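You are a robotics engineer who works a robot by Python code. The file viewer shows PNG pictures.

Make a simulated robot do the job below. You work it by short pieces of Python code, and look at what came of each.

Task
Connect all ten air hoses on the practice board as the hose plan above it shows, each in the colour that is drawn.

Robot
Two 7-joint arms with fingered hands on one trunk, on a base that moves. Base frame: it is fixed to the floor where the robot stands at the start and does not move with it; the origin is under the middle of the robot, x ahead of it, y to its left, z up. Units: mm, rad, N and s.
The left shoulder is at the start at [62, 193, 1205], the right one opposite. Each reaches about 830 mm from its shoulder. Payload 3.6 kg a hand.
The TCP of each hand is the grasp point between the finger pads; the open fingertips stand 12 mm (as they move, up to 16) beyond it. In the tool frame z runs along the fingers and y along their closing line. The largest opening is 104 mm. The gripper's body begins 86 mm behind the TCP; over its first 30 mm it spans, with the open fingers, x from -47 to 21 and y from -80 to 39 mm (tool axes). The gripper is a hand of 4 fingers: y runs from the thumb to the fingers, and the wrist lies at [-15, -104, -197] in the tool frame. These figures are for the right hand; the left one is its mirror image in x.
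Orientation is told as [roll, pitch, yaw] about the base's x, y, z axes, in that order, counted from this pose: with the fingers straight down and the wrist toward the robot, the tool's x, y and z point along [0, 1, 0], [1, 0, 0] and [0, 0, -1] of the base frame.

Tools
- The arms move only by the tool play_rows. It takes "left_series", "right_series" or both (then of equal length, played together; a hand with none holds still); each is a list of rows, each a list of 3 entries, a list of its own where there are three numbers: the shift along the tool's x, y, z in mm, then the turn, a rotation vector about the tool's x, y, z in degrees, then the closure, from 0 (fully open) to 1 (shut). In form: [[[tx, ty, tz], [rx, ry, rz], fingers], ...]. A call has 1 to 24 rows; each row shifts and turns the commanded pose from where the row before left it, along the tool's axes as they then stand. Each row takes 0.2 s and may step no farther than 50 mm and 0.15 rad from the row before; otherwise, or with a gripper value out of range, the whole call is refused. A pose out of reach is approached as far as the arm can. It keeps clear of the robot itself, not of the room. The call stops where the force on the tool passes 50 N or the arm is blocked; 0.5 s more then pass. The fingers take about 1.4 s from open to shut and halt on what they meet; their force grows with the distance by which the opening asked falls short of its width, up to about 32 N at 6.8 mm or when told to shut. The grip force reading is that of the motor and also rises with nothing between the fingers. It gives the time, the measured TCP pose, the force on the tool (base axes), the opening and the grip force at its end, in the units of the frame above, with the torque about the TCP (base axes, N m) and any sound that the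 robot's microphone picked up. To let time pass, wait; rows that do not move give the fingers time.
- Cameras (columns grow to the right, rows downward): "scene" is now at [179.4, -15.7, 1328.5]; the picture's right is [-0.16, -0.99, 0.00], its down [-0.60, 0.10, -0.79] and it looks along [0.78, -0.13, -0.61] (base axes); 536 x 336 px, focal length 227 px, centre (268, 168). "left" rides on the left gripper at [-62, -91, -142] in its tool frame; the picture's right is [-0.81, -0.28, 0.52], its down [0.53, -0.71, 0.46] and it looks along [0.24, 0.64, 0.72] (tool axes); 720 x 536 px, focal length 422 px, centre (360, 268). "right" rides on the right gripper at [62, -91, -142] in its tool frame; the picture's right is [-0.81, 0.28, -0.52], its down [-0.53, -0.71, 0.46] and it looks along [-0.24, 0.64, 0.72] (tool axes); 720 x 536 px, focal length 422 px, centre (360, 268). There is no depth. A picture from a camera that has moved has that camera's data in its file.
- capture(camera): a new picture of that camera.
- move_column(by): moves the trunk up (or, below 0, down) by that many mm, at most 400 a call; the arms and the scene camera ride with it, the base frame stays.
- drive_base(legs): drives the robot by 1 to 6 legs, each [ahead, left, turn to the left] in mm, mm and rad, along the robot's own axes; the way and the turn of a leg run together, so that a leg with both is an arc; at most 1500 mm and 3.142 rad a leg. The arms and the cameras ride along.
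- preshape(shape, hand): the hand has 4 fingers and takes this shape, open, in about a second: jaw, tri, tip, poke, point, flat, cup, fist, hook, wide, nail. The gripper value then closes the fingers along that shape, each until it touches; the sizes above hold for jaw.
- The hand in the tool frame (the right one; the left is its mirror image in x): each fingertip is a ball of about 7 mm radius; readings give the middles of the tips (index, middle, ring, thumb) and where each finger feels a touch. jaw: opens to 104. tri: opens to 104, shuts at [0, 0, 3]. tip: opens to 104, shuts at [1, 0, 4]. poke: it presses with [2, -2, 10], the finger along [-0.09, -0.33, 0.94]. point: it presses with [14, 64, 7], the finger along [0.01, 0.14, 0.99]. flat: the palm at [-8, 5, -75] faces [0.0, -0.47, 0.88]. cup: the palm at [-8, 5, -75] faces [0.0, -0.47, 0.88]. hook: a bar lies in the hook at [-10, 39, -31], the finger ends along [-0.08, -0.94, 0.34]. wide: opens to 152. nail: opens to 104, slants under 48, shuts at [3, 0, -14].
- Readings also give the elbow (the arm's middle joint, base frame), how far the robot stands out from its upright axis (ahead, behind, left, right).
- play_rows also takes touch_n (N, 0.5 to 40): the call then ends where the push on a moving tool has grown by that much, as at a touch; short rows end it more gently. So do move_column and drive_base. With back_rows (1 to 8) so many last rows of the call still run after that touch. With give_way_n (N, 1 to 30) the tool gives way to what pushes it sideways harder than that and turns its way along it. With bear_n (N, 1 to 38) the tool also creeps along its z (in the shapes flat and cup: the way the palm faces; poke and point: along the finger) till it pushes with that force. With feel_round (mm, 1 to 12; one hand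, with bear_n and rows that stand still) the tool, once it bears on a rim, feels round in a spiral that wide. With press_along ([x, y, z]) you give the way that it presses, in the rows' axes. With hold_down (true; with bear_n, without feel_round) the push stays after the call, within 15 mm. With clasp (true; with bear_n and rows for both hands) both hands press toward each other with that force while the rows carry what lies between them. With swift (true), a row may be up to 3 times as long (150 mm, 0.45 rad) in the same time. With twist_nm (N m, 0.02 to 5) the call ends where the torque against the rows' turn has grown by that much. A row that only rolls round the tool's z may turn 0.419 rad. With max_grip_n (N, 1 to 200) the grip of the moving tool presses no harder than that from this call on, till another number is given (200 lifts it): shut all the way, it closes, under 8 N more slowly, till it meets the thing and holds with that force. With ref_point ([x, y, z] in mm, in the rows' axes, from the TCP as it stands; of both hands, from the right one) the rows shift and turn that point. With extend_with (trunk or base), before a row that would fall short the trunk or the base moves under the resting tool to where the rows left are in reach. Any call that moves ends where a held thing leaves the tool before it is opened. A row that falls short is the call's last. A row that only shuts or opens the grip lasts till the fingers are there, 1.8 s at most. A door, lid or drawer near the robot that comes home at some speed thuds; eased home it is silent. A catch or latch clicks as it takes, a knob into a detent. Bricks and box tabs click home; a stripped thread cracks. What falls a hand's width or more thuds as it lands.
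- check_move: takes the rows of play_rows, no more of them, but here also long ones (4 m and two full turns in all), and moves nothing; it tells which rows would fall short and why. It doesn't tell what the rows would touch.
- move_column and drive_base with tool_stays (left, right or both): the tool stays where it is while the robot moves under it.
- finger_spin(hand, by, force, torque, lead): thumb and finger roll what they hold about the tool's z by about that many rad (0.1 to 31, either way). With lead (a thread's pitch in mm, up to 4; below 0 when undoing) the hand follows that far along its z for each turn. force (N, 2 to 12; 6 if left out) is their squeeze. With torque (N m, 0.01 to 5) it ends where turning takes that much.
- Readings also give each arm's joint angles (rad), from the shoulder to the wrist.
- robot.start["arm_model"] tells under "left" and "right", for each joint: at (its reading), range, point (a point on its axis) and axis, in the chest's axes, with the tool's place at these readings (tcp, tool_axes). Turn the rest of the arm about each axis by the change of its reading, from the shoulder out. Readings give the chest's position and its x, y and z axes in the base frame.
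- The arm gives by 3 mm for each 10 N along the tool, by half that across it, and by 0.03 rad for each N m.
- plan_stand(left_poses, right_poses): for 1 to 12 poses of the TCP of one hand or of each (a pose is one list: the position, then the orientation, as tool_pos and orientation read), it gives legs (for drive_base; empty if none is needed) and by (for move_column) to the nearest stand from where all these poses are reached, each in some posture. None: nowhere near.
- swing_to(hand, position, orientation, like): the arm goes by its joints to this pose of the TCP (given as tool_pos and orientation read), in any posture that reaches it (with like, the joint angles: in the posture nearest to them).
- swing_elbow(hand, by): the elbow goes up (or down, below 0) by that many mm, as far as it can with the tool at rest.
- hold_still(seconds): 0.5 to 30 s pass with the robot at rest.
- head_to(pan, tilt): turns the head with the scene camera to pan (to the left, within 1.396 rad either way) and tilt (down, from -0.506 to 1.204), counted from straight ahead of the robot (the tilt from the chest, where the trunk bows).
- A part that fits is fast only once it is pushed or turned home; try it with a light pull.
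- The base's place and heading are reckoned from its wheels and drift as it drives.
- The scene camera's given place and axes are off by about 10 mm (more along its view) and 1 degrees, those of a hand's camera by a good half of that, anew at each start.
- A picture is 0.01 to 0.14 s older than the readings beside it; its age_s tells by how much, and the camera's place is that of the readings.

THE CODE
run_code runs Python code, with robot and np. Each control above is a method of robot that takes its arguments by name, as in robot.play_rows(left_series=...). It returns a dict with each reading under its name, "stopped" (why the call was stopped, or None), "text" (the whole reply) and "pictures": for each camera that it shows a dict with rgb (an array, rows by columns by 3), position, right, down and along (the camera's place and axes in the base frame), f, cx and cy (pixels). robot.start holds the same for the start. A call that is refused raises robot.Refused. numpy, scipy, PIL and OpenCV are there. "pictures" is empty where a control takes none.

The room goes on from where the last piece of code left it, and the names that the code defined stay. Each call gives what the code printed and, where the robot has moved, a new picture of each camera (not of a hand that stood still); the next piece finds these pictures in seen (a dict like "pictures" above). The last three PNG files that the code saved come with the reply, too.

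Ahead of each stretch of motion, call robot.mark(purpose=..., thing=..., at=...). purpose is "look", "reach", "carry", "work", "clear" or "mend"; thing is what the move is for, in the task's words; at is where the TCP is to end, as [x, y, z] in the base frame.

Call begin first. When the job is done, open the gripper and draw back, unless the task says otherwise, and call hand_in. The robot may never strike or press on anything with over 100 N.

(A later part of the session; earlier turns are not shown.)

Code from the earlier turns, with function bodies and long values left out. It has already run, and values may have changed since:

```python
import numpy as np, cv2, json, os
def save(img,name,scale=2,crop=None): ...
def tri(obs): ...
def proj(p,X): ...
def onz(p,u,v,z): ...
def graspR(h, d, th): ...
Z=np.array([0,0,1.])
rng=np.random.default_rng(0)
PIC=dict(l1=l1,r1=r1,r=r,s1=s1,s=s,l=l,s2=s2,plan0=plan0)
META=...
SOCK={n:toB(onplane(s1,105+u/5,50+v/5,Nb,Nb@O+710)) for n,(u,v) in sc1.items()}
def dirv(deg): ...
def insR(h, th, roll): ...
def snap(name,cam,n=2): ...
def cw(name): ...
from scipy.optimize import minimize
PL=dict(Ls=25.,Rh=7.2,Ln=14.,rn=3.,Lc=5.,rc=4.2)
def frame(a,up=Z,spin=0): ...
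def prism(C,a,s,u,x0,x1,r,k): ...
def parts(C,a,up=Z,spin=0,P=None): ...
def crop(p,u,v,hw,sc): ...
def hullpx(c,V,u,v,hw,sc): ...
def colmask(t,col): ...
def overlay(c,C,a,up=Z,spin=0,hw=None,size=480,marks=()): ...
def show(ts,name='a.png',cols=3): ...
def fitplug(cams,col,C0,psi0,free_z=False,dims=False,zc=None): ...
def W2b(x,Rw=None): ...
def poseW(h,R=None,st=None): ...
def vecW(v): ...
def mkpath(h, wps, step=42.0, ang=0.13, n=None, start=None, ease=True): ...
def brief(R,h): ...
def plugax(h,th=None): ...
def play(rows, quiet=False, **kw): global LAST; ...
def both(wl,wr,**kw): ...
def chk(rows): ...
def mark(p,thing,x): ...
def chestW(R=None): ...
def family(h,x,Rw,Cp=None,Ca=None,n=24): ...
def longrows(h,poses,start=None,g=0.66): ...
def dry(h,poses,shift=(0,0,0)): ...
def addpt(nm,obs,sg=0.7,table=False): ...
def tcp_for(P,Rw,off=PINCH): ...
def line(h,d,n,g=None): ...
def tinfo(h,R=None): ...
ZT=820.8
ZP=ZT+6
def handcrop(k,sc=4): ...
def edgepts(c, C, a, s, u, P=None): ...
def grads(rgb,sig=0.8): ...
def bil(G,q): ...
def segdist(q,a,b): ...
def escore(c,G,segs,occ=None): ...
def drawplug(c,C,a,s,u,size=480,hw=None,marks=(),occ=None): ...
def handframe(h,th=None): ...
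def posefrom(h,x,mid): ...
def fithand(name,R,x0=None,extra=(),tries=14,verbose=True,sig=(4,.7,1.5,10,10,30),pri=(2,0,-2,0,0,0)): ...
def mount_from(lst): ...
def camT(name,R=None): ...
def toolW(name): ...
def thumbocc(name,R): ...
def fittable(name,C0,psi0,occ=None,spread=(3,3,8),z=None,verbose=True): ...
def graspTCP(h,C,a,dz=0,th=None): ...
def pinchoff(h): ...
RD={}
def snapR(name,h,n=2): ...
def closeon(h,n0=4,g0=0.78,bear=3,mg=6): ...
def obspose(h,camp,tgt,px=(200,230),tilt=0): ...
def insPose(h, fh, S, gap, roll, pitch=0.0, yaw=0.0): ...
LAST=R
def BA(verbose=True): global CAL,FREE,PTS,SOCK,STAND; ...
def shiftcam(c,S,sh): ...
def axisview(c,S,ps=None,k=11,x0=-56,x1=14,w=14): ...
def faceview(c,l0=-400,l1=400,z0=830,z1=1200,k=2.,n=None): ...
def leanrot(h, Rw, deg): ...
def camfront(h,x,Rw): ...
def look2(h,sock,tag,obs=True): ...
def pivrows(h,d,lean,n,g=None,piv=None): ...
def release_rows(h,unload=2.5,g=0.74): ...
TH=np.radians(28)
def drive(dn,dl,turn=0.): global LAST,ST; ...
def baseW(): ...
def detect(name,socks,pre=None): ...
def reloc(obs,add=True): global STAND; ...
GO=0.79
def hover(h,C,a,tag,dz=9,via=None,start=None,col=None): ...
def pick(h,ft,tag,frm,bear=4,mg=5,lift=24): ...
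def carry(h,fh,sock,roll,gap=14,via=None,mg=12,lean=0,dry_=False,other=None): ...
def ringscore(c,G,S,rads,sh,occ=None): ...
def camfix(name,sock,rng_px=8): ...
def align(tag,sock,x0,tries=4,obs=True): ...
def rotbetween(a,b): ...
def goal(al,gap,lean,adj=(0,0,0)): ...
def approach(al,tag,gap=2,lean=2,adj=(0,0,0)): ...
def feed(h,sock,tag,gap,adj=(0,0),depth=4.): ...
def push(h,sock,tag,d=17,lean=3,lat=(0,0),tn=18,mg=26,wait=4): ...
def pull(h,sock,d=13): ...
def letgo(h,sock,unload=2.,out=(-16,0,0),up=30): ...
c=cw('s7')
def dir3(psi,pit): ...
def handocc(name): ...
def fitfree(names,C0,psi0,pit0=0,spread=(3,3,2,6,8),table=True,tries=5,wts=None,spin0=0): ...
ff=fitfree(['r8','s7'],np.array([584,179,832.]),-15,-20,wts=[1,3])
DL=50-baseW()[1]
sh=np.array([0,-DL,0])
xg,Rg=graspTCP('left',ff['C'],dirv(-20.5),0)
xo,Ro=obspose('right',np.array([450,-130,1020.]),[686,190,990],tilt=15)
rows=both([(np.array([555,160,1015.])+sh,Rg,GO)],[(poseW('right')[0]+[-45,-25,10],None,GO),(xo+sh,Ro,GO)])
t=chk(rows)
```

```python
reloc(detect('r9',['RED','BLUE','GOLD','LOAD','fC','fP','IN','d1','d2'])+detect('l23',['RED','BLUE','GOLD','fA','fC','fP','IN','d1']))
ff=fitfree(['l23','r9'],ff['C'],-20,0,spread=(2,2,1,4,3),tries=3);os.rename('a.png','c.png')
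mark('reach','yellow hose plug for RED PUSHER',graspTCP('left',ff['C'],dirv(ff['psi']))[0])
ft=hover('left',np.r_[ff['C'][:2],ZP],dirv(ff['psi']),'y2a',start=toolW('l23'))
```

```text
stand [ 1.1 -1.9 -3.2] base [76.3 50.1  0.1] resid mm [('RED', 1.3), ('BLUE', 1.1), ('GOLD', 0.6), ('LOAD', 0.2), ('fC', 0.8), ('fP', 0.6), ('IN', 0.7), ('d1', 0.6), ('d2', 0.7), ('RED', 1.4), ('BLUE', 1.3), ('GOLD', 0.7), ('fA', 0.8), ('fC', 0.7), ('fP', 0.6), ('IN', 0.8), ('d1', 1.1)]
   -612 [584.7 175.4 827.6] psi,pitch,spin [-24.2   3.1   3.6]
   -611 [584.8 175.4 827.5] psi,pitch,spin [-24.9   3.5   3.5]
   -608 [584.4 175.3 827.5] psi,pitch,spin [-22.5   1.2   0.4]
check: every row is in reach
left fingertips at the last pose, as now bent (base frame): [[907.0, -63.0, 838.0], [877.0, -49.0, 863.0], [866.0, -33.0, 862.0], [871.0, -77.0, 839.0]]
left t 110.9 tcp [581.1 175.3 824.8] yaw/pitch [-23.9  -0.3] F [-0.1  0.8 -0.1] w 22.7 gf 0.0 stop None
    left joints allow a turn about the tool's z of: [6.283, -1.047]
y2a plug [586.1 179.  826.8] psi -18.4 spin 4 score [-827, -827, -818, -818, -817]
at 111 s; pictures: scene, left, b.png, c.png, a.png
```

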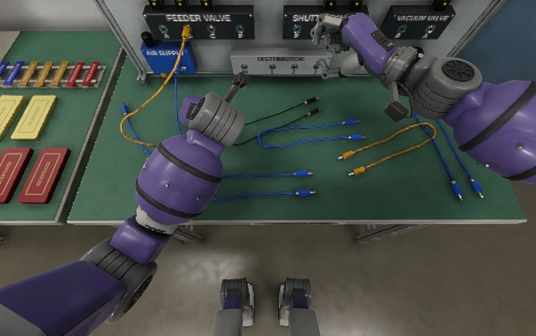

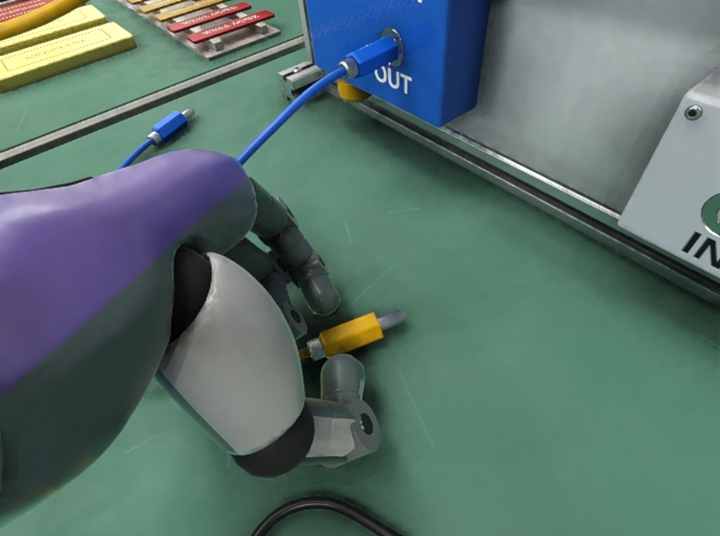

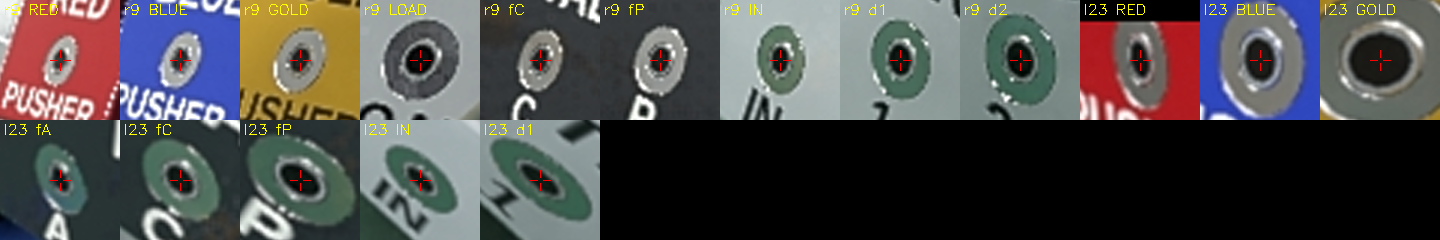

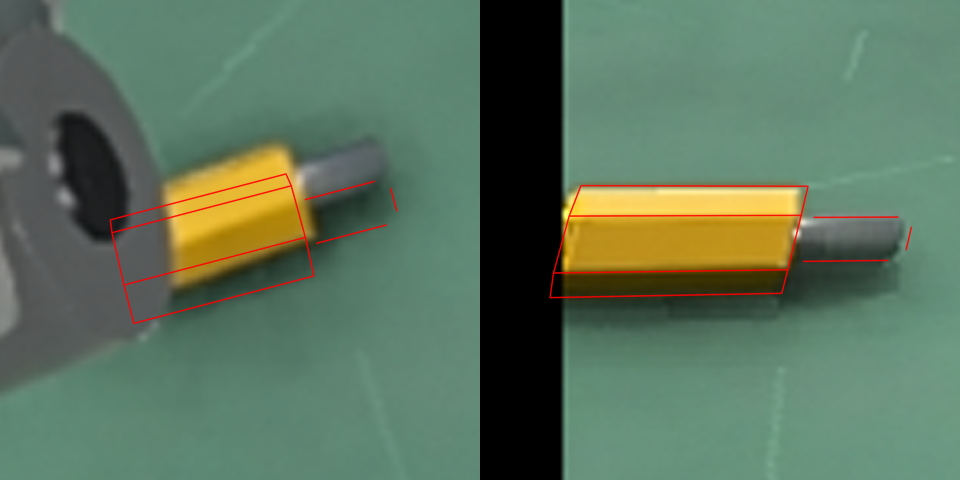

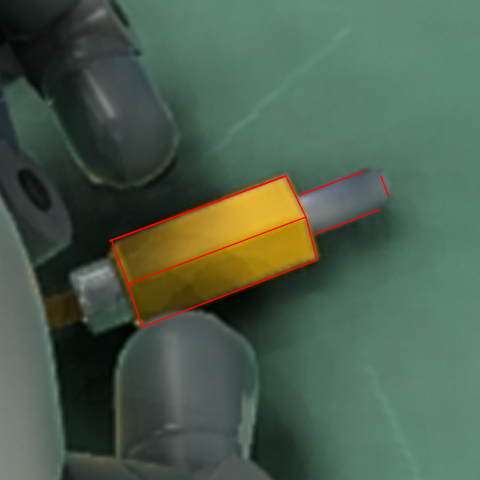

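```python
fh=pick('left',ft,'y2','y2a');os.rename('a.png','b.png')
if LAST['left_grip_width']>3 and abs(fh['x'][4])<20:
    fh2=dict(fh);x_=fh['x'].copy();x_[4]=max(x_[4],10);ps=posefrom('left',x_,fh['mid']);fh2.update(a=ps[1],tip=ps[0]+ps[1]*25.25)
    x0,Rs=poseW('left');_,R1=insPose('left',fh2,SOCK['RED'],14,15)
    R=carry('left',fh2,'RED',35,via=[(np.array([590,150,920.]),Rs,1.),(np.array([600,185,1040.]),R1,1.)],lean=2,mg=8)
    if R: show(look2('left','RED','y2p'),'c.png',cols=2);al=align('y2p','RED',x_)
```

```text
left t 113.2 tcp [584.4 179.  814.7] yaw/pitch [-18.8   0.4] F [0.2 1.  4.1] w 10.6 gf 3.4 stop None
    left_touch: [[-1.0, 8.7, -10.4], -, -, [-0.7, -12.4, -9.2]]
    left joints allow a turn about the tool's z of: [6.283, -1.222]
  tips W [584.9 191.  828.3] [575.8 166.8 828.6] tool [-3.5, 11.5, -13.6] [-2.9, -14.4, -14.2] M [-0.04  0.01 -0.02]
left t 114.2 tcp [584.6 179.7 835.7] yaw/pitch [-19.    0.2] F [-0.1  0.4 -0.3] w 5.9 gf 3.0 stop None
    left_touch: [[-3.4, 4.1, -8.5], -, -, [-4.0, -8.8, -9.8]]
    left joints allow a turn about the tool's z of: [6.283, -1.047]
  tips W [583.8 189.6 848.3] [576.  168.5 850. ] tool [-2.5, 9.0, -13.0] [-2.8, -13.4, -14.7] M [ 0.05 -0.01 -0.01]
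along,left,up,yaw,pitch,spin [ 6.  -0.2 -2.8 -0.5 -5.4  4.4]
along,left,up,yaw,pitch,spin [ 6.7 -0.2 -4.3  0.1  4.3  3.4]
cam front at home (np.float64(693.1), array([ 314., 1271.]))
check: every row is in reach
left fingertips at the last pose, as now bent (base frame): [[1030.0, -15.0, 1078.0], [1020.0, 9.0, 1113.0], [1005.0, 21.0, 1116.0], [1018.0, -27.0, 1092.0]]
left t 118.7 tcp [ 641.8  301.6 1070.5] yaw/pitch [-4.4 -6.6] F [-0.3  0.1  0.2] w 5.2 gf 3.8 stop None
    left_touch: [[-0.5, 3.2, -8.8], -, -, [-0.9, -8.1, -9.8]]
    left joints allow a turn about the tool's z of: [1.745, -0.873]
  tips W [ 641.7  316.7 1076.7] [ 638.4  299.7 1089.1] tool [-4.6, 8.8, -12.9] [-1.6, -12.2, -14.5] M [ 0.    0.   -0.02]
[2.054, 0.997, -1.401, 1.731, 1.398, -1.611, 2.496]
ring shifts [-3. -2.] [-0.6  1.2]
   -1661 [ 7.6 -0.8 -3.6 -4.8 19.6  5.2  0.1 -2.1] tip-S [-12.2   0.8   4.4] yaw,pitch [ 3.3 12.2]
   -1660 [ 7.6 -0.4 -4.3 -5.  19.6  5.4 -0.7 -2.1] tip-S [-12.1   0.7   4.5] yaw,pitch [ 3.2 12.3]
   -1659 [ 7.6 -1.  -3.3 -5.  19.7  5.3  0.5 -2.2] tip-S [-12.1   0.8   4.5] yaw,pitch [ 3.3 12.5]
at 119 s; pictures: scene, left, b.png, c.png, a.png
```

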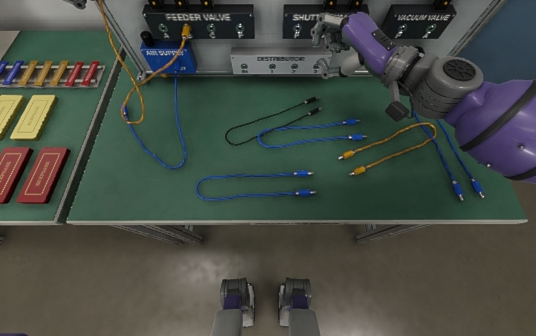

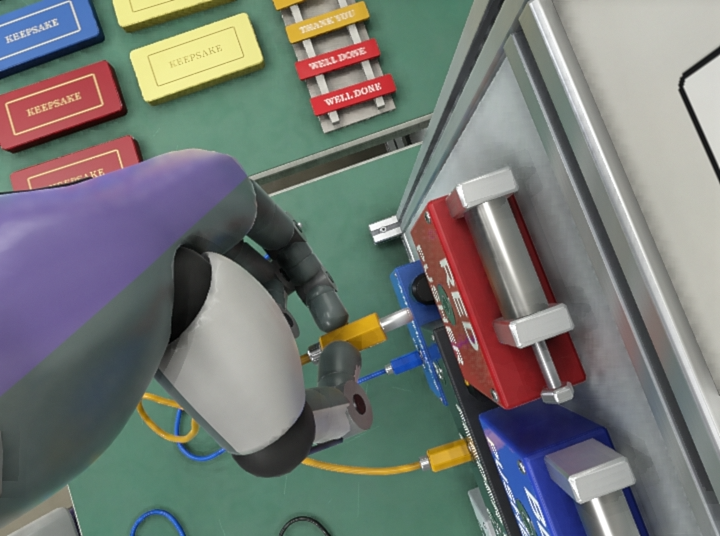

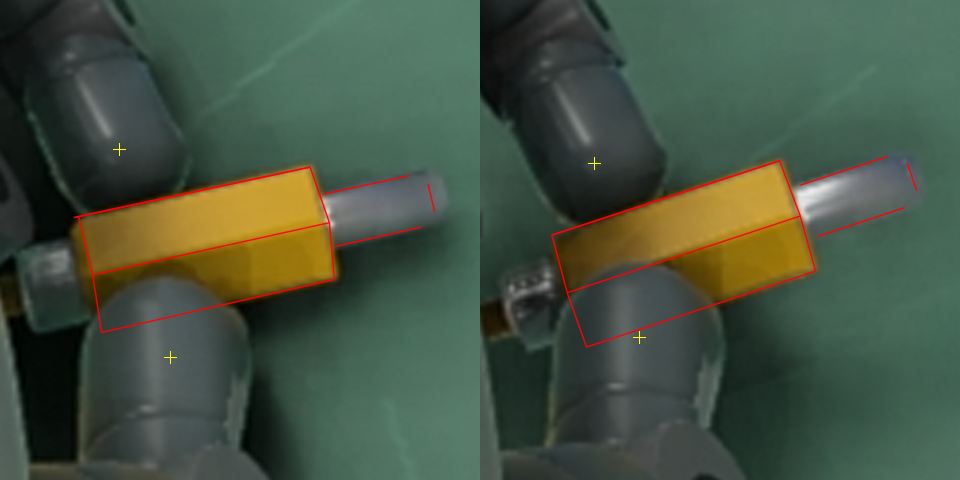

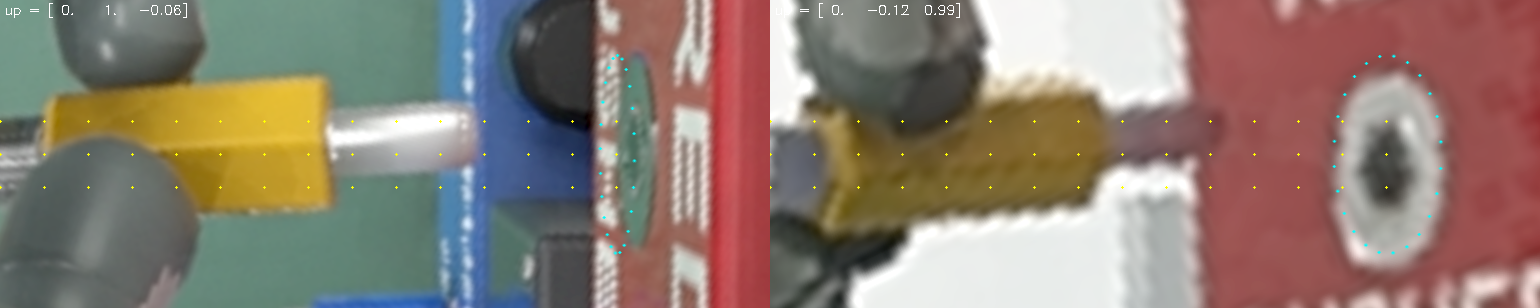

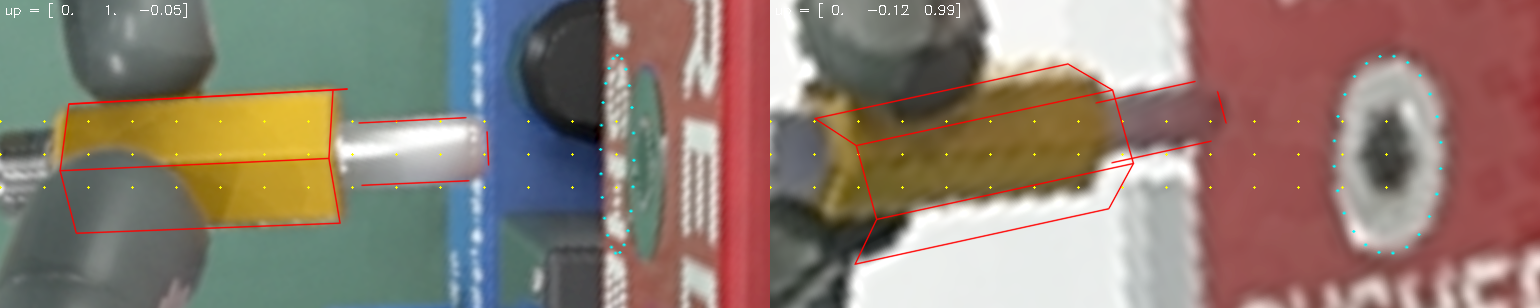

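```python
def evec(c,S):
    e=np.cross([1.,0,0],S-c['position']);e/=np.linalg.norm(e);return e*np.sign(e[2] if abs(e[2])>abs(e[1]) else e[1])
def manual(tag,sock,ringH,tipH,slH,ringO,tipO,slO):
    # pixel coordinates in the pair of axis views (second view starts at column 770)
    h=META[tag+'h'][0];S=SOCK[sock];eH=evec(cw(tag+'h'),S);eO=evec(cw(tag+'o'),S);A=np.array([eH[1:],eO[1:]])
    off=np.linalg.solve(A,[(ringH[1]-tipH[1])/11,(ringO[1]-tipO[1])/11]);gap=(ringH[0]-tipH[0])/11
    sl=np.linalg.solve(A,np.tan(np.radians([slH,slO])));aW=np.r_[1,sl];aW/=np.linalg.norm(aW)
    xw,Rw=toolW(tag+'h');xw=xw-np.array([(ringH[0]-616)/11,0,0])-eH*(154-ringH[1])/11
    tipW=S+np.r_[-gap,off];a=Rw.T@aW;a0,l0,u0=handframe(h)
    print('tip-S',(tipW-S).round(1),'gap by observer',round((ringO[0]-tipO[0])/11,1),'yaw,pitch',np.degrees(np.arctan(sl)).round(1),'in hand yaw,pitch',np.degrees([np.arcsin(a@l0),np.arcsin(a@u0)]).round(1))
    return dict(h=h,sock=sock,tipW=tipW,aW=aW,pose=(xw,Rw))
def approach(al,tag,gap=2.5,lean=2,adj=(0,0,0)):
    h=al['h'];xA,RA=goal(al,gap,lean,adj);print('cam front at home',camfront(h,xA+[gap+13,0,0],RA))
    rows={h:mkpath(h,[(xA,RA,1.)],start=al['pose'],step=6,ang=.05)}
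    if 'every row' not in chk(rows): return
    R=play(rows);print(R[h+'_joint angles']);show(look2(h,al['sock'],tag),'c.png',cols=2)
al=manual('y2p','RED',(636,151),(476,137),3.6,(1388,170),(1225,127),6.3)
approach(al,'y2q',lean=2.5)
```

```text
tip-S [-14.5   1.5   4.1] gap by observer 14.8 yaw,pitch [4.  6.8] in hand yaw,pitch [-0.8 15.6]
cam front at home (np.float64(709.4), array([ 313., 1268.]))
check: every row is in reach
left fingertips at the last pose, as now bent (base frame): [[1040.0, -24.0, 1076.0], [1031.0, -1.0, 1115.0], [1018.0, 12.0, 1118.0], [1026.0, -35.0, 1090.0]]
left t 119.8 tcp [ 652.8  300.7 1070.3] yaw/pitch [ -7.1 -11.1] F [-0.2 -0.3  0.2] w 5.2 gf 3.6 stop None
    left_touch: [[-1.1, 2.5, -9.5], -, -, [-1.0, -7.8, -9.8]]
    left joints allow a turn about the tool's z of: [1.745, -1.222]
[2.063, 0.923, -1.401, 1.583, 1.445, -1.66, 2.374]
at 120 s; pictures: scene, left, c.png
```

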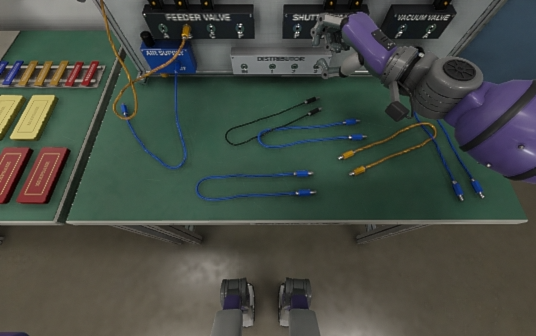

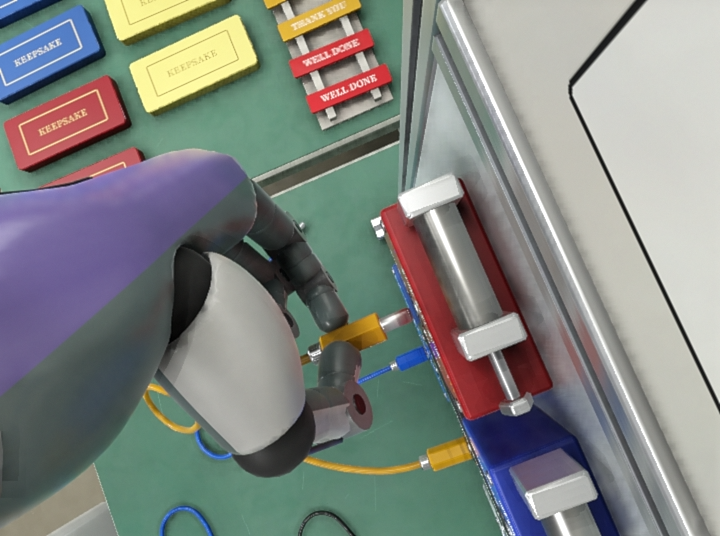

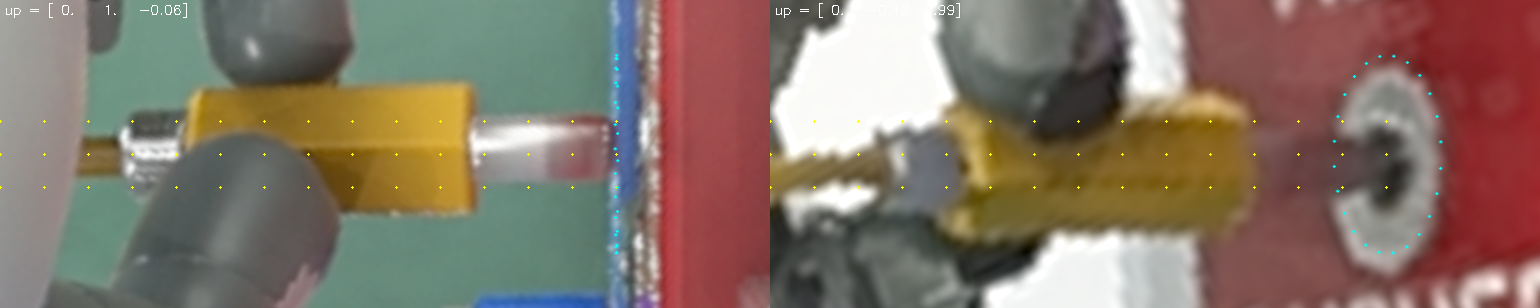

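```python
x0=poseW('left')[0]
ims=feed('left','RED','y2r',2.5,(0,-.4));show(ims,cols=2)
```

```text
left t 121.1 tcp [ 659.3  301.1 1070.6] yaw/pitch [ -7.2 -11.1] F [-1.8 -0.5 -0.5] w 5.3 gf 3.4 stop None
    left_touch: [[-1.6, 3.7, -8.9], -, -, [-2.3, -6.5, -10.2]]
    left joints allow a turn about the tool's z of: [1.745, -1.222]
  tips W [ 660.4  316.1 1076.7] [ 657.3  299.4 1089.4] tool [-4.6, 8.8, -12.9] [-1.6, -12.2, -14.5] M [-0.01 -0.04  0.01]
at 121 s; pictures: scene, left, a.png
```

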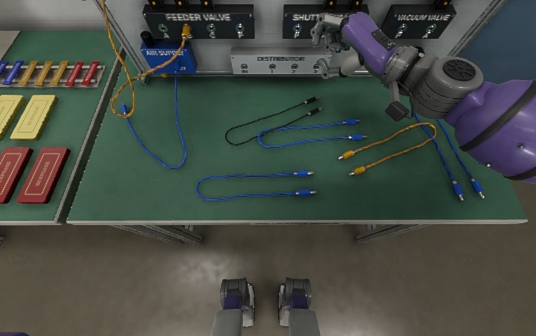

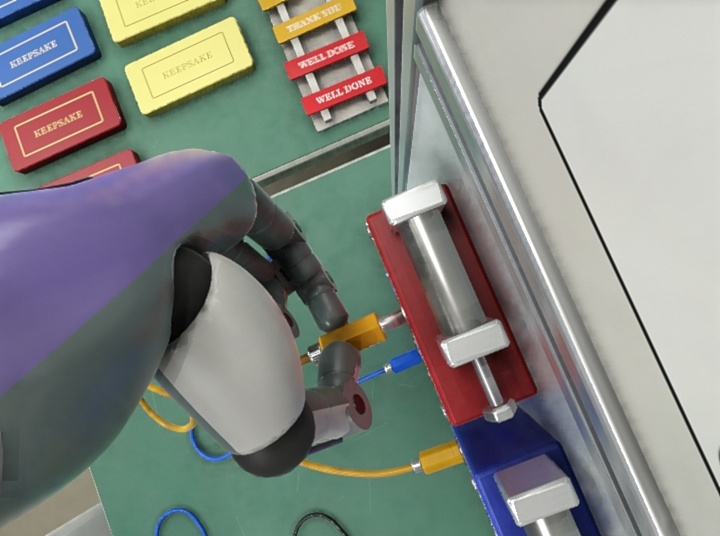

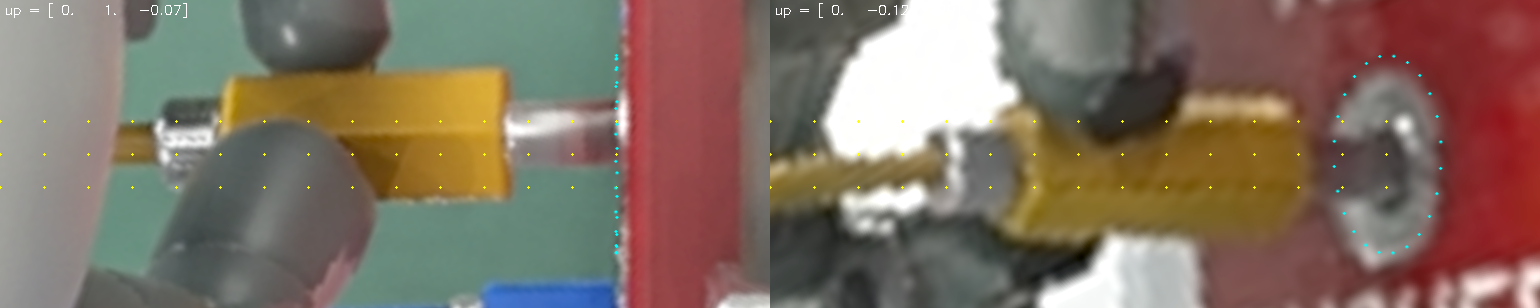

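```python
def finish(h,sock,tag,out=(-16,0,0),**kw):
    R,ims=push(h,sock,tag,**kw)
    if 'snap' not in R['text']: show(ims,cols=2);print('NO SNAP');return None
    f=pull(h,sock,max(9,min(14,-vecW(R[h+'_contact_force'])[0]*0.45+5)));show(ims+look2(h,sock,tag+'x'),cols=2)
    if f<2.5: print('PULL WEAK');return None
    return letgo(h,sock,out=out)
w=finish('left','RED','y2s',lat=(.3,.6))
if w:
    R=play(dict(left=mkpath('left',[w,(w[0]+[-45,25,5],None,GO)])))
    snapR('l24','left');snapR('r10','right');snap('s9','scene',4)
    save(PIC['s9']['rgb'],'b.png',5,(60,0,260,200))
```

```text
left t 124.4 tcp [ 672.6  300.9 1070.8] yaw/pitch [-5.4 -9.2] F [-12.7  -0.4  -1.5] w 4.0 gf 26.2 stop None
    left_touch: [[-2.4, 5.0, -9.7], -, -, [-2.8, -7.3, -8.7]]
    left joints allow a turn about the tool's z of: [1.745, -1.396]
    heard: snap
  tips W [ 671.3  314.7 1077.2] [ 669.   299.2 1089.4] tool [-2.9, 7.7, -12.9] [-0.7, -12.0, -14.8] M [-0.02 -0.08  0.02]
left t 126.0 tcp [ 668.8  299.4 1069.9] yaw/pitch [-5.5 -9. ] F [ 6.6 -1.4 -0.7] w 3.3 gf 26.3 stop None
    left_touch: [[-4.6, 3.9, -7.7], -, -, [-6.2, -7.6, -10.0]]
    left joints allow a turn about the tool's z of: [1.745, -1.222]
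  hand moved [-3.7 -1.5 -0.9]
left t 128.4 tcp [ 615.7  341.2 1098.5] yaw/pitch [-5.2 -8.9] F [ 0.3 -0.6  0.2] w 21.0 gf 0.0 stop None
    left joints allow a turn about the tool's z of: [1.745, -1.047]
at 128 s; pictures: scene, left, a.png, b.png
```

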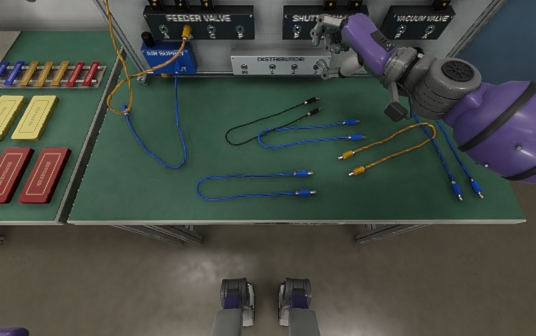

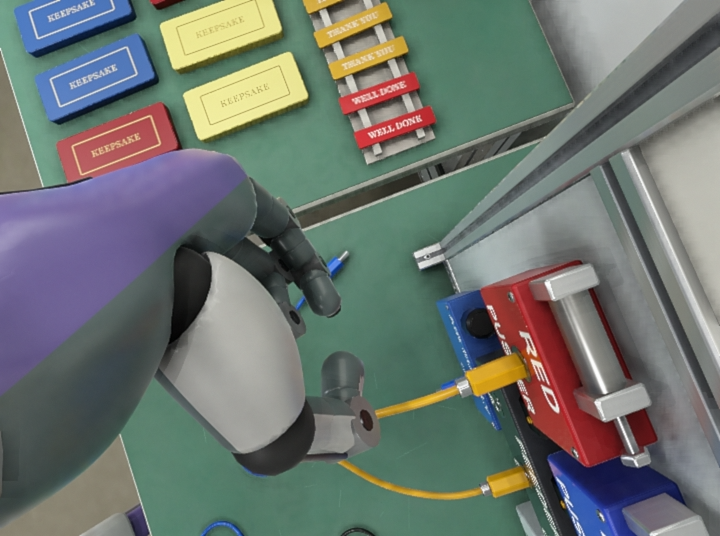

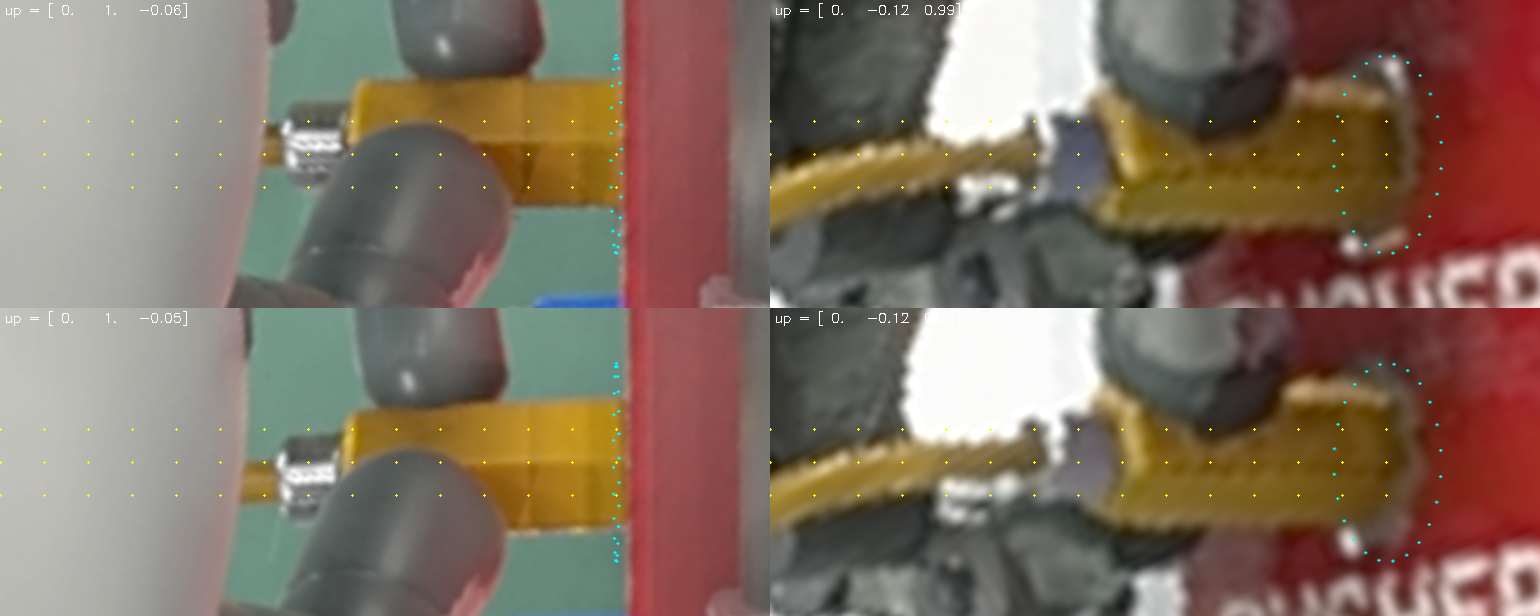

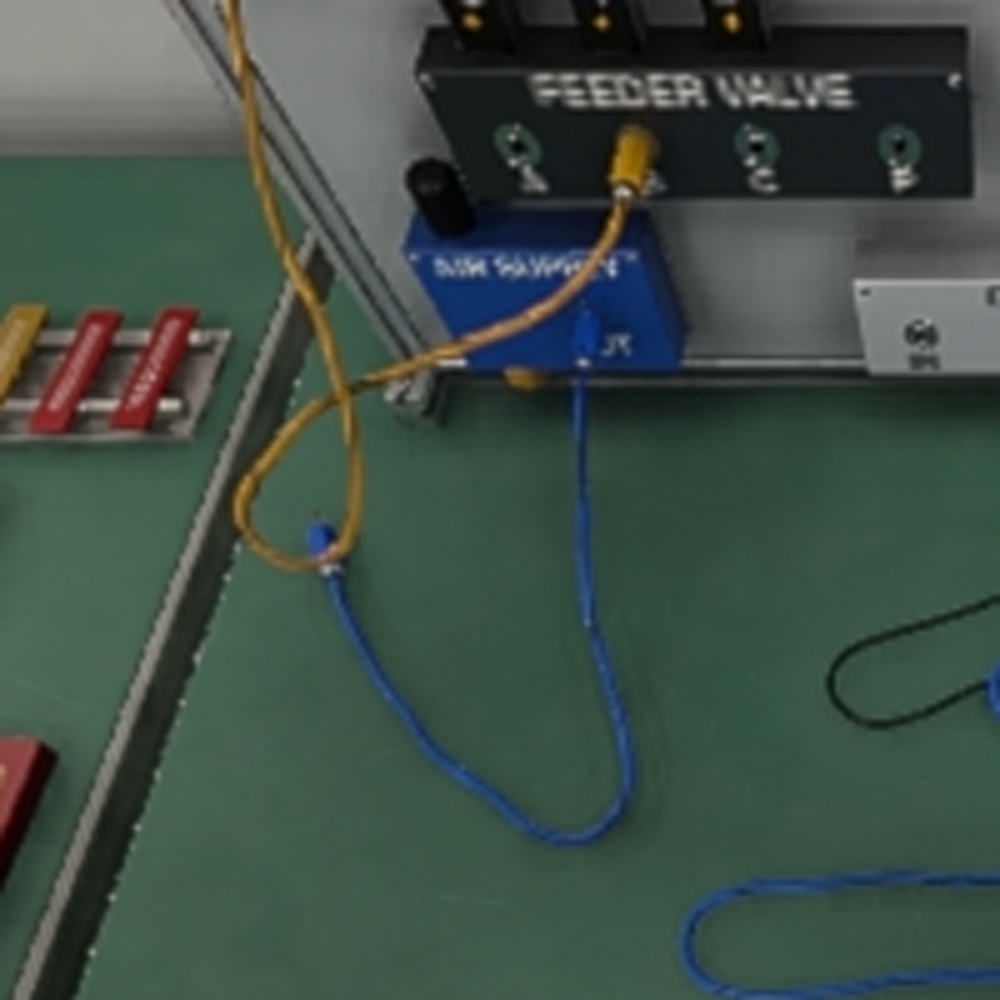

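```python
save(PIC['r10']['rgb'],'a.png',2);
# hose model: smooth curve of fixed length between two plug ends, fitted to colour masks
def hosemask(rgb,col):
    t=rgb.astype(float);r,g,b=t[...,0],t[...,1],t[...,2];sm=r+g+b+1
    if col=='yellow': return ((r-b)/sm>0.16)&(r>g)
    if col=='blue': return ((b-g)/sm>0.06)&(b>r*1.5)
    return (sm<130)&((g-(r+b)/2)/sm<0.09)
c=cw('s9');pts=np.array([(625,200),(600,270),(530,320),(440,357),(350,390),(280,440),(242,500),(262,550),(310,567),(350,530),(355,450),(335,350),(290,270),(255,160),(232,10)])/5+[60,0]
for z in (880,920,960): print(z,onz(c,*pts[8],z),onz(c,*pts[6],z))
print(onz(c,60+320/5,543/5,ZP),onz(cw('l24'),347,252,ZP),onz(cw('l24'),300,303,ZP))
```

```text
880 [546.79 368.49 880.  ] [585.07 409.71 880.  ]
920 [515.44 337.14 920.  ] [550.01 374.36 920.  ]
960 [484.09 305.78 960.  ] [514.95 339.01 960.  ]
[603.62 409.03 826.8 ] [620.94 417.97 826.8 ] [554.05 384.33 826.8 ]
at 128 s; pictures: a.png
```

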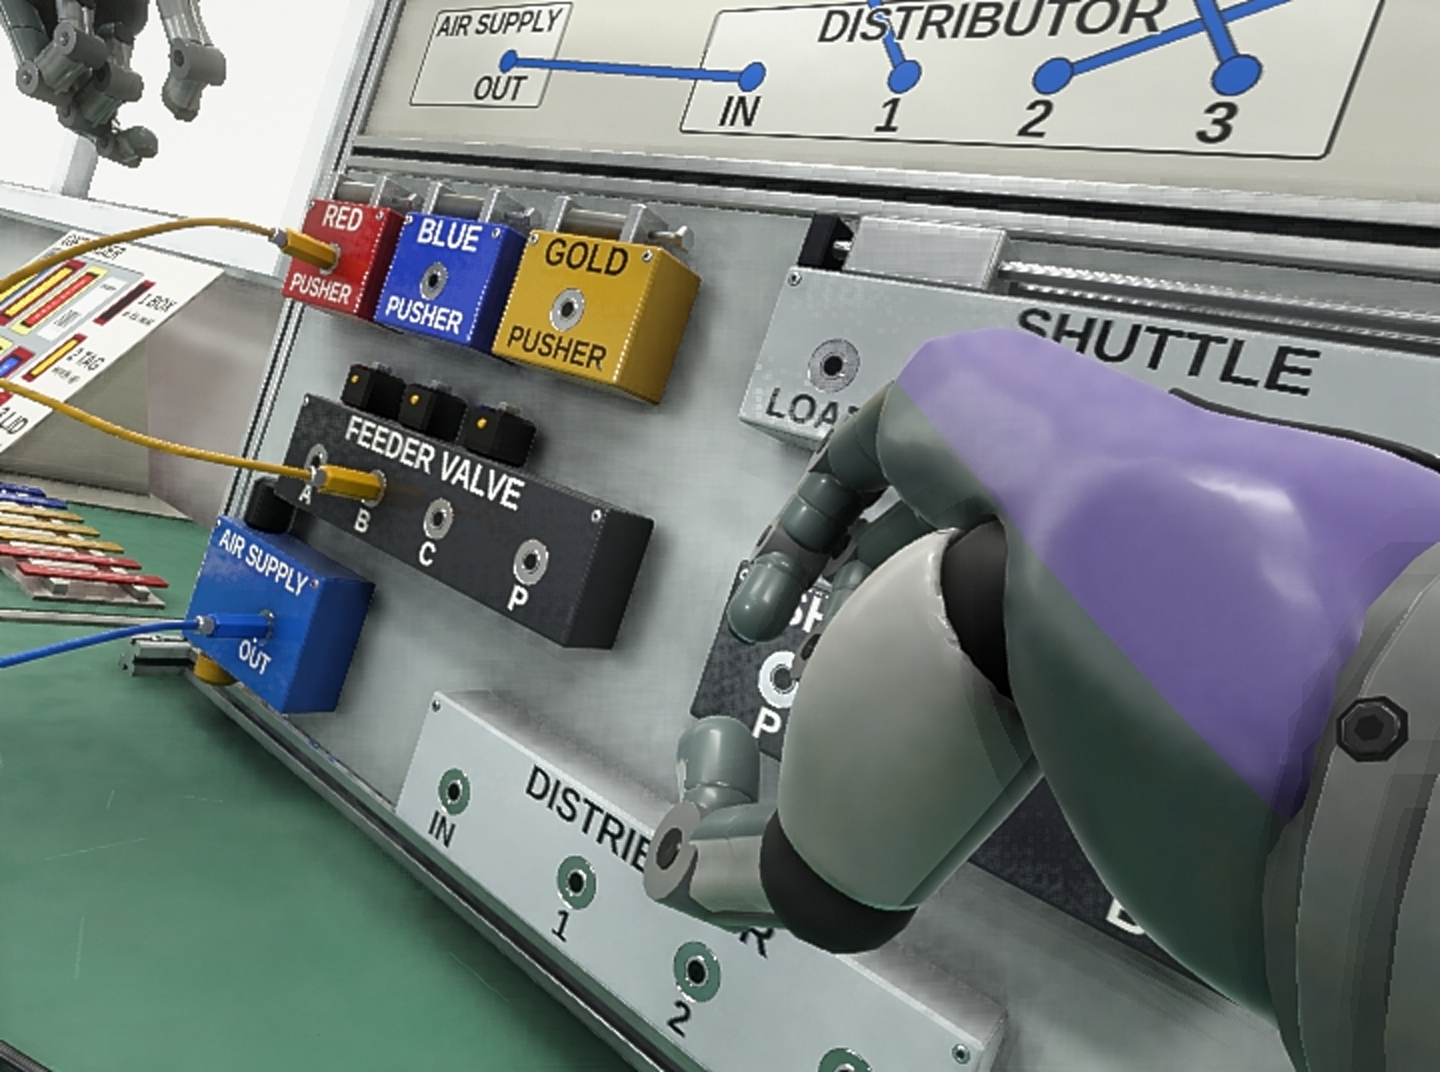

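```python
Cb=np.array([598,406,ZP]);pb=26.5
xg,Rg=graspTCP('right',Cb,dirv(pb))
fhN=lambda h,p=12:(lambda ps:dict(a=ps[1],tip=ps[0]+ps[1]*25.25))(posefrom(h,np.array([6,0,-4.5,0,p,0]),pinchoff(h)))
x1,R1=insPose('right',fhN('right'),SOCK['IN'],14,47);print(x1,camfront('right',x1+[27,0,0],R1))
G70=graspR('right',dirv(70),TH);G45=graspR('right',dirv(45),TH)
for bl in (340,380,420):
    sh=(0,bl-50,0)
    print(bl,dry('right',[(np.array([450,bl-30,900.]),G70),(np.array([520,430,870.]),G45),(xg+[0,0,25],Rg),(xg,Rg),(xg+[0,0,25],Rg),(np.array([500,420,860.]),G45),(np.array([440,330,865.]),G70),(np.array([440,180,865.]),G45),(np.array([520,100,875.]),insR('right',TH,25)),(x1,R1),(x1+[27,0,0],R1)],sh))
```

```text
[643.13 105.03 875.98] (np.float64(707.0), array([  52., 1068.]))
340 right hand would fall short: row 8, 9 (row 8: joint 4 at its end (1 is at the shoulder); short by 57.0 mm and 0.157 rad; another posture of the arm reaches the last pose; with extend_with the robot looks for a place from which the
380 right hand would fall short: row 8, 9 (row 8: joint 4 at its end (1 is at the shoulder); short by 104.0 mm and 0.297 rad; another posture of the arm reaches the last pose; with extend_with the robot looks for a place from which th
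420 right hand would fall short: row 8, 9 (row 8: joint 4 at its end (1 is at the shoulder); short by 140.0 mm and 0.419 rad; another posture of the arm reaches the last pose; with extend_with the robot looks for a place from which th
at 128 s; pictures: scene
```

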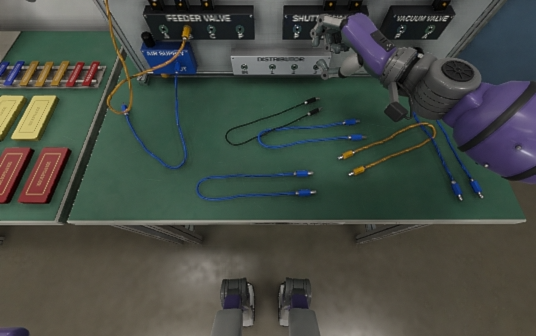

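```python
for bl in (340,):
    sh=np.array((0,bl-50,0.));d2=np.array([0,180,0.])
    P=[(np.array([450,bl,890.]),G70),(np.array([520,430,870.]),G45),(xg+[0,0,25],Rg),(xg,Rg),(xg+[0,0,25],Rg),(np.array([510,420,860.]),G45),(np.array([445,340,860.]),G70),(np.array([530,120,870.])+d2,G45),(x1+[-30,0,0]+d2,R1),(x1+d2,R1),(x1+[27,0,0]+d2,R1)]
    print(bl,dry('right',P,sh))
```

```text
340 every row is in reach
at 128 s; pictures: scene
```

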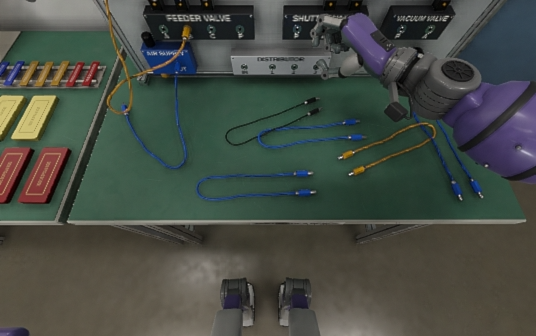

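```python
b0=baseW()[1];sh=np.array([0,b0-160,0])
xo,Ro=obspose('left',np.array([420,490,985.]),[686,110,900],tilt=15);print(xo,xo+Ro@[15,-104,-197])
xl,Rl=poseW('left')
rows=both([(xl+[-40,50,-10],None,GO),(xo+sh+[0,30,15],Ro,GO)],[(np.array([450,b0,890.]),G70,GO)]);print(len(rows['left']),xo+sh)
t=chk(rows)
```

```text
[569.98 406.98 931.11] [446.65 580.87 997.45]
22 [569.98 296.68 931.11]
check: every row is in reach
left fingertips at the last pose, as now bent (base frame): [[990.0, 38.0, 969.0], [1004.0, 77.0, 977.0], [1020.0, 85.0, 975.0], [984.0, 65.0, 946.0]]
right fingertips at the last pose, as now bent (base frame): [[714.0, -93.0, 904.0], [681.0, -84.0, 928.0], [663.0, -90.0, 927.0], [696.0, -61.0, 904.0]]
at 128 s; pictures: scene
```

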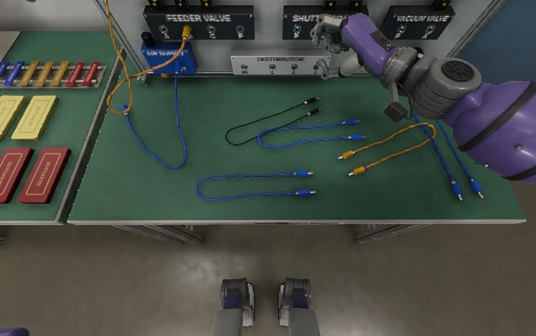

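```python
mark('reach','blue hose plug for DISTRIBUTOR IN',xg)
R=play(dict(right=mkpath('right',[(np.array([450,b0,890.]),G70,GO)])))
if not R['stopped']:
    drive(0,340-b0);snapR('r11','right');snapR('l25','left');snap('s10','scene',3)
```

```text
right t 130.9 tcp [449.8  49.4 888.8] yaw/pitch [69.8  0. ] F [0.8 0.3 0.2] w 21.4 gf 0.1 stop None
    right joints allow a turn about the tool's z of: [0.349, -5.061]
drive None [ 76.7 338.2   0.3]
at 134 s; pictures: scene, right, left
```

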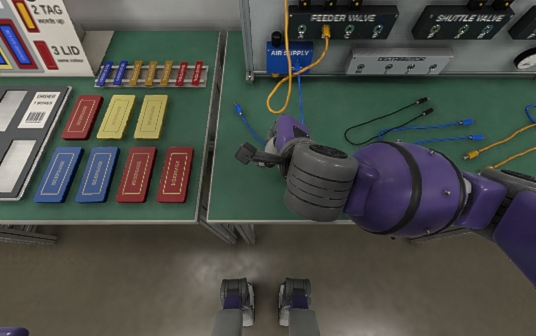

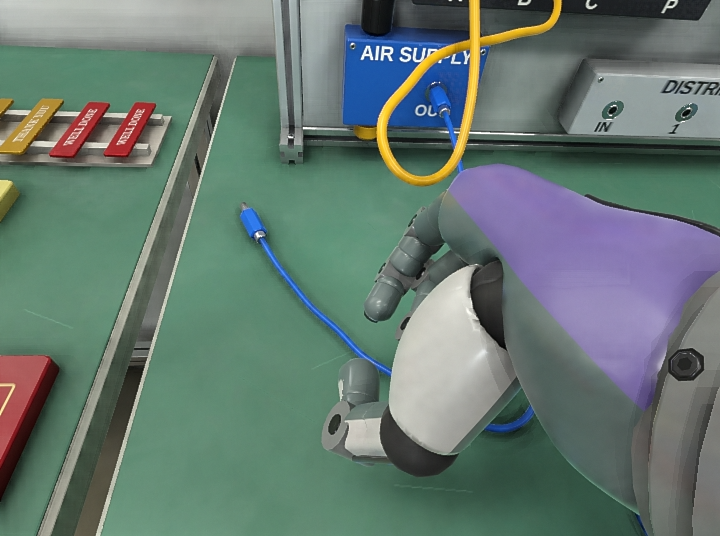

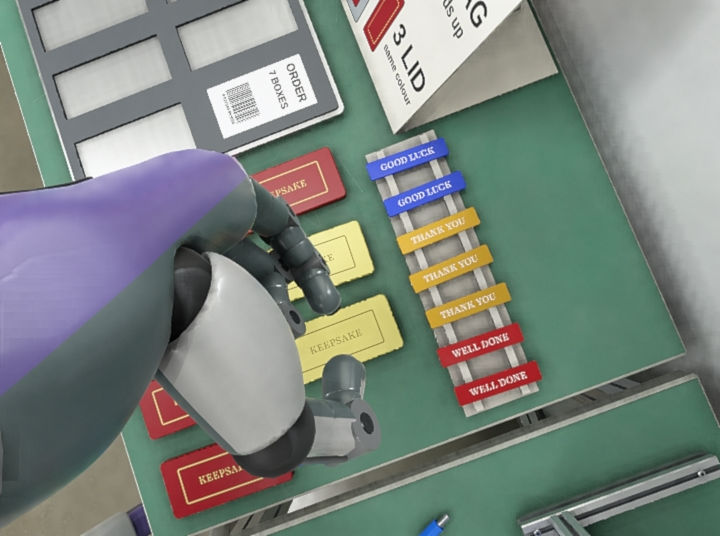

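```python
reloc(detect('r11',['IN','d1']),add=False)
ft2=fittable('r11',onz(cw('r11'),253,222,ZP),26)
print('loop tip',tri([(cw('r11'),422,181),(cw('s10'),277,111)]))
xg,Rg=graspTCP('right',ft2['C'],ft2['a'],9)
xl,Rl=poseW('left')
rows=both([(xo+[0,180+20,15],Ro,GO)],[(np.array([520,425,875.]),G45,GO),(xg+[0,0,16],Rg,GO),(xg,Rg,GO)]);t=chk(rows)
if 'every row' in t:
    R=play(rows);snapR('b2a','right');ft=fittable('b2a',ft2['C'],ft2['psi'],thumbocc('b2a',R),spread=(2.5,2.5,4));show([ft['img']])
```

```text
stand [-2.3 -2.3 -1.5] base [ 72.8 336.7   0.4] resid mm [('IN', 0.2), ('d1', 0.3)]
r11 plug [594.3 407.7 826.8] psi 24.1 spin 0 score [-258, -258, -258, -258, -257]
loop tip (array([489.36, 316.68, 951.09]), [1.2, 1.2])
check: every row is in reach
left fingertips at the last pose, as now bent (base frame): [[1188.0, 239.0, 969.0], [1201.0, 277.0, 975.0], [1218.0, 286.0, 974.0], [1183.0, 267.0, 944.0]]
right fingertips at the last pose, as now bent (base frame): [[1053.0, 66.0, 838.0], [1037.0, 95.0, 862.0], [1020.0, 104.0, 861.0], [1064.0, 101.0, 839.0]]
left t 139.7 tcp [568.8 608.7 945.8] yaw/pitch [-117.6   -7.2] F [ 1.5 -0.2  0. ] w 22.4 gf 0.0 stop None
    left joints allow a turn about the tool's z of: [6.283, -3.316]
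    right joints allow a turn about the tool's z of: [1.222, -5.411]
right t 139.7 tcp [593.9 406.6 823. ] yaw/pitch [24.4 -0.1] F [-0.1 -0.4  0. ] w 21.4 gf 0.0 stop None
    left joints allow a turn about the tool's z of: [6.283, -3.316]
    right joints allow a turn about the tool's z of: [1.222, -5.411]
b2a plug [594.9 406.9 826.8] psi 24.8 spin -2 score [-688, -688, -688, -688, -687]
at 140 s; pictures: scene, right, left, b.png, a.png
```

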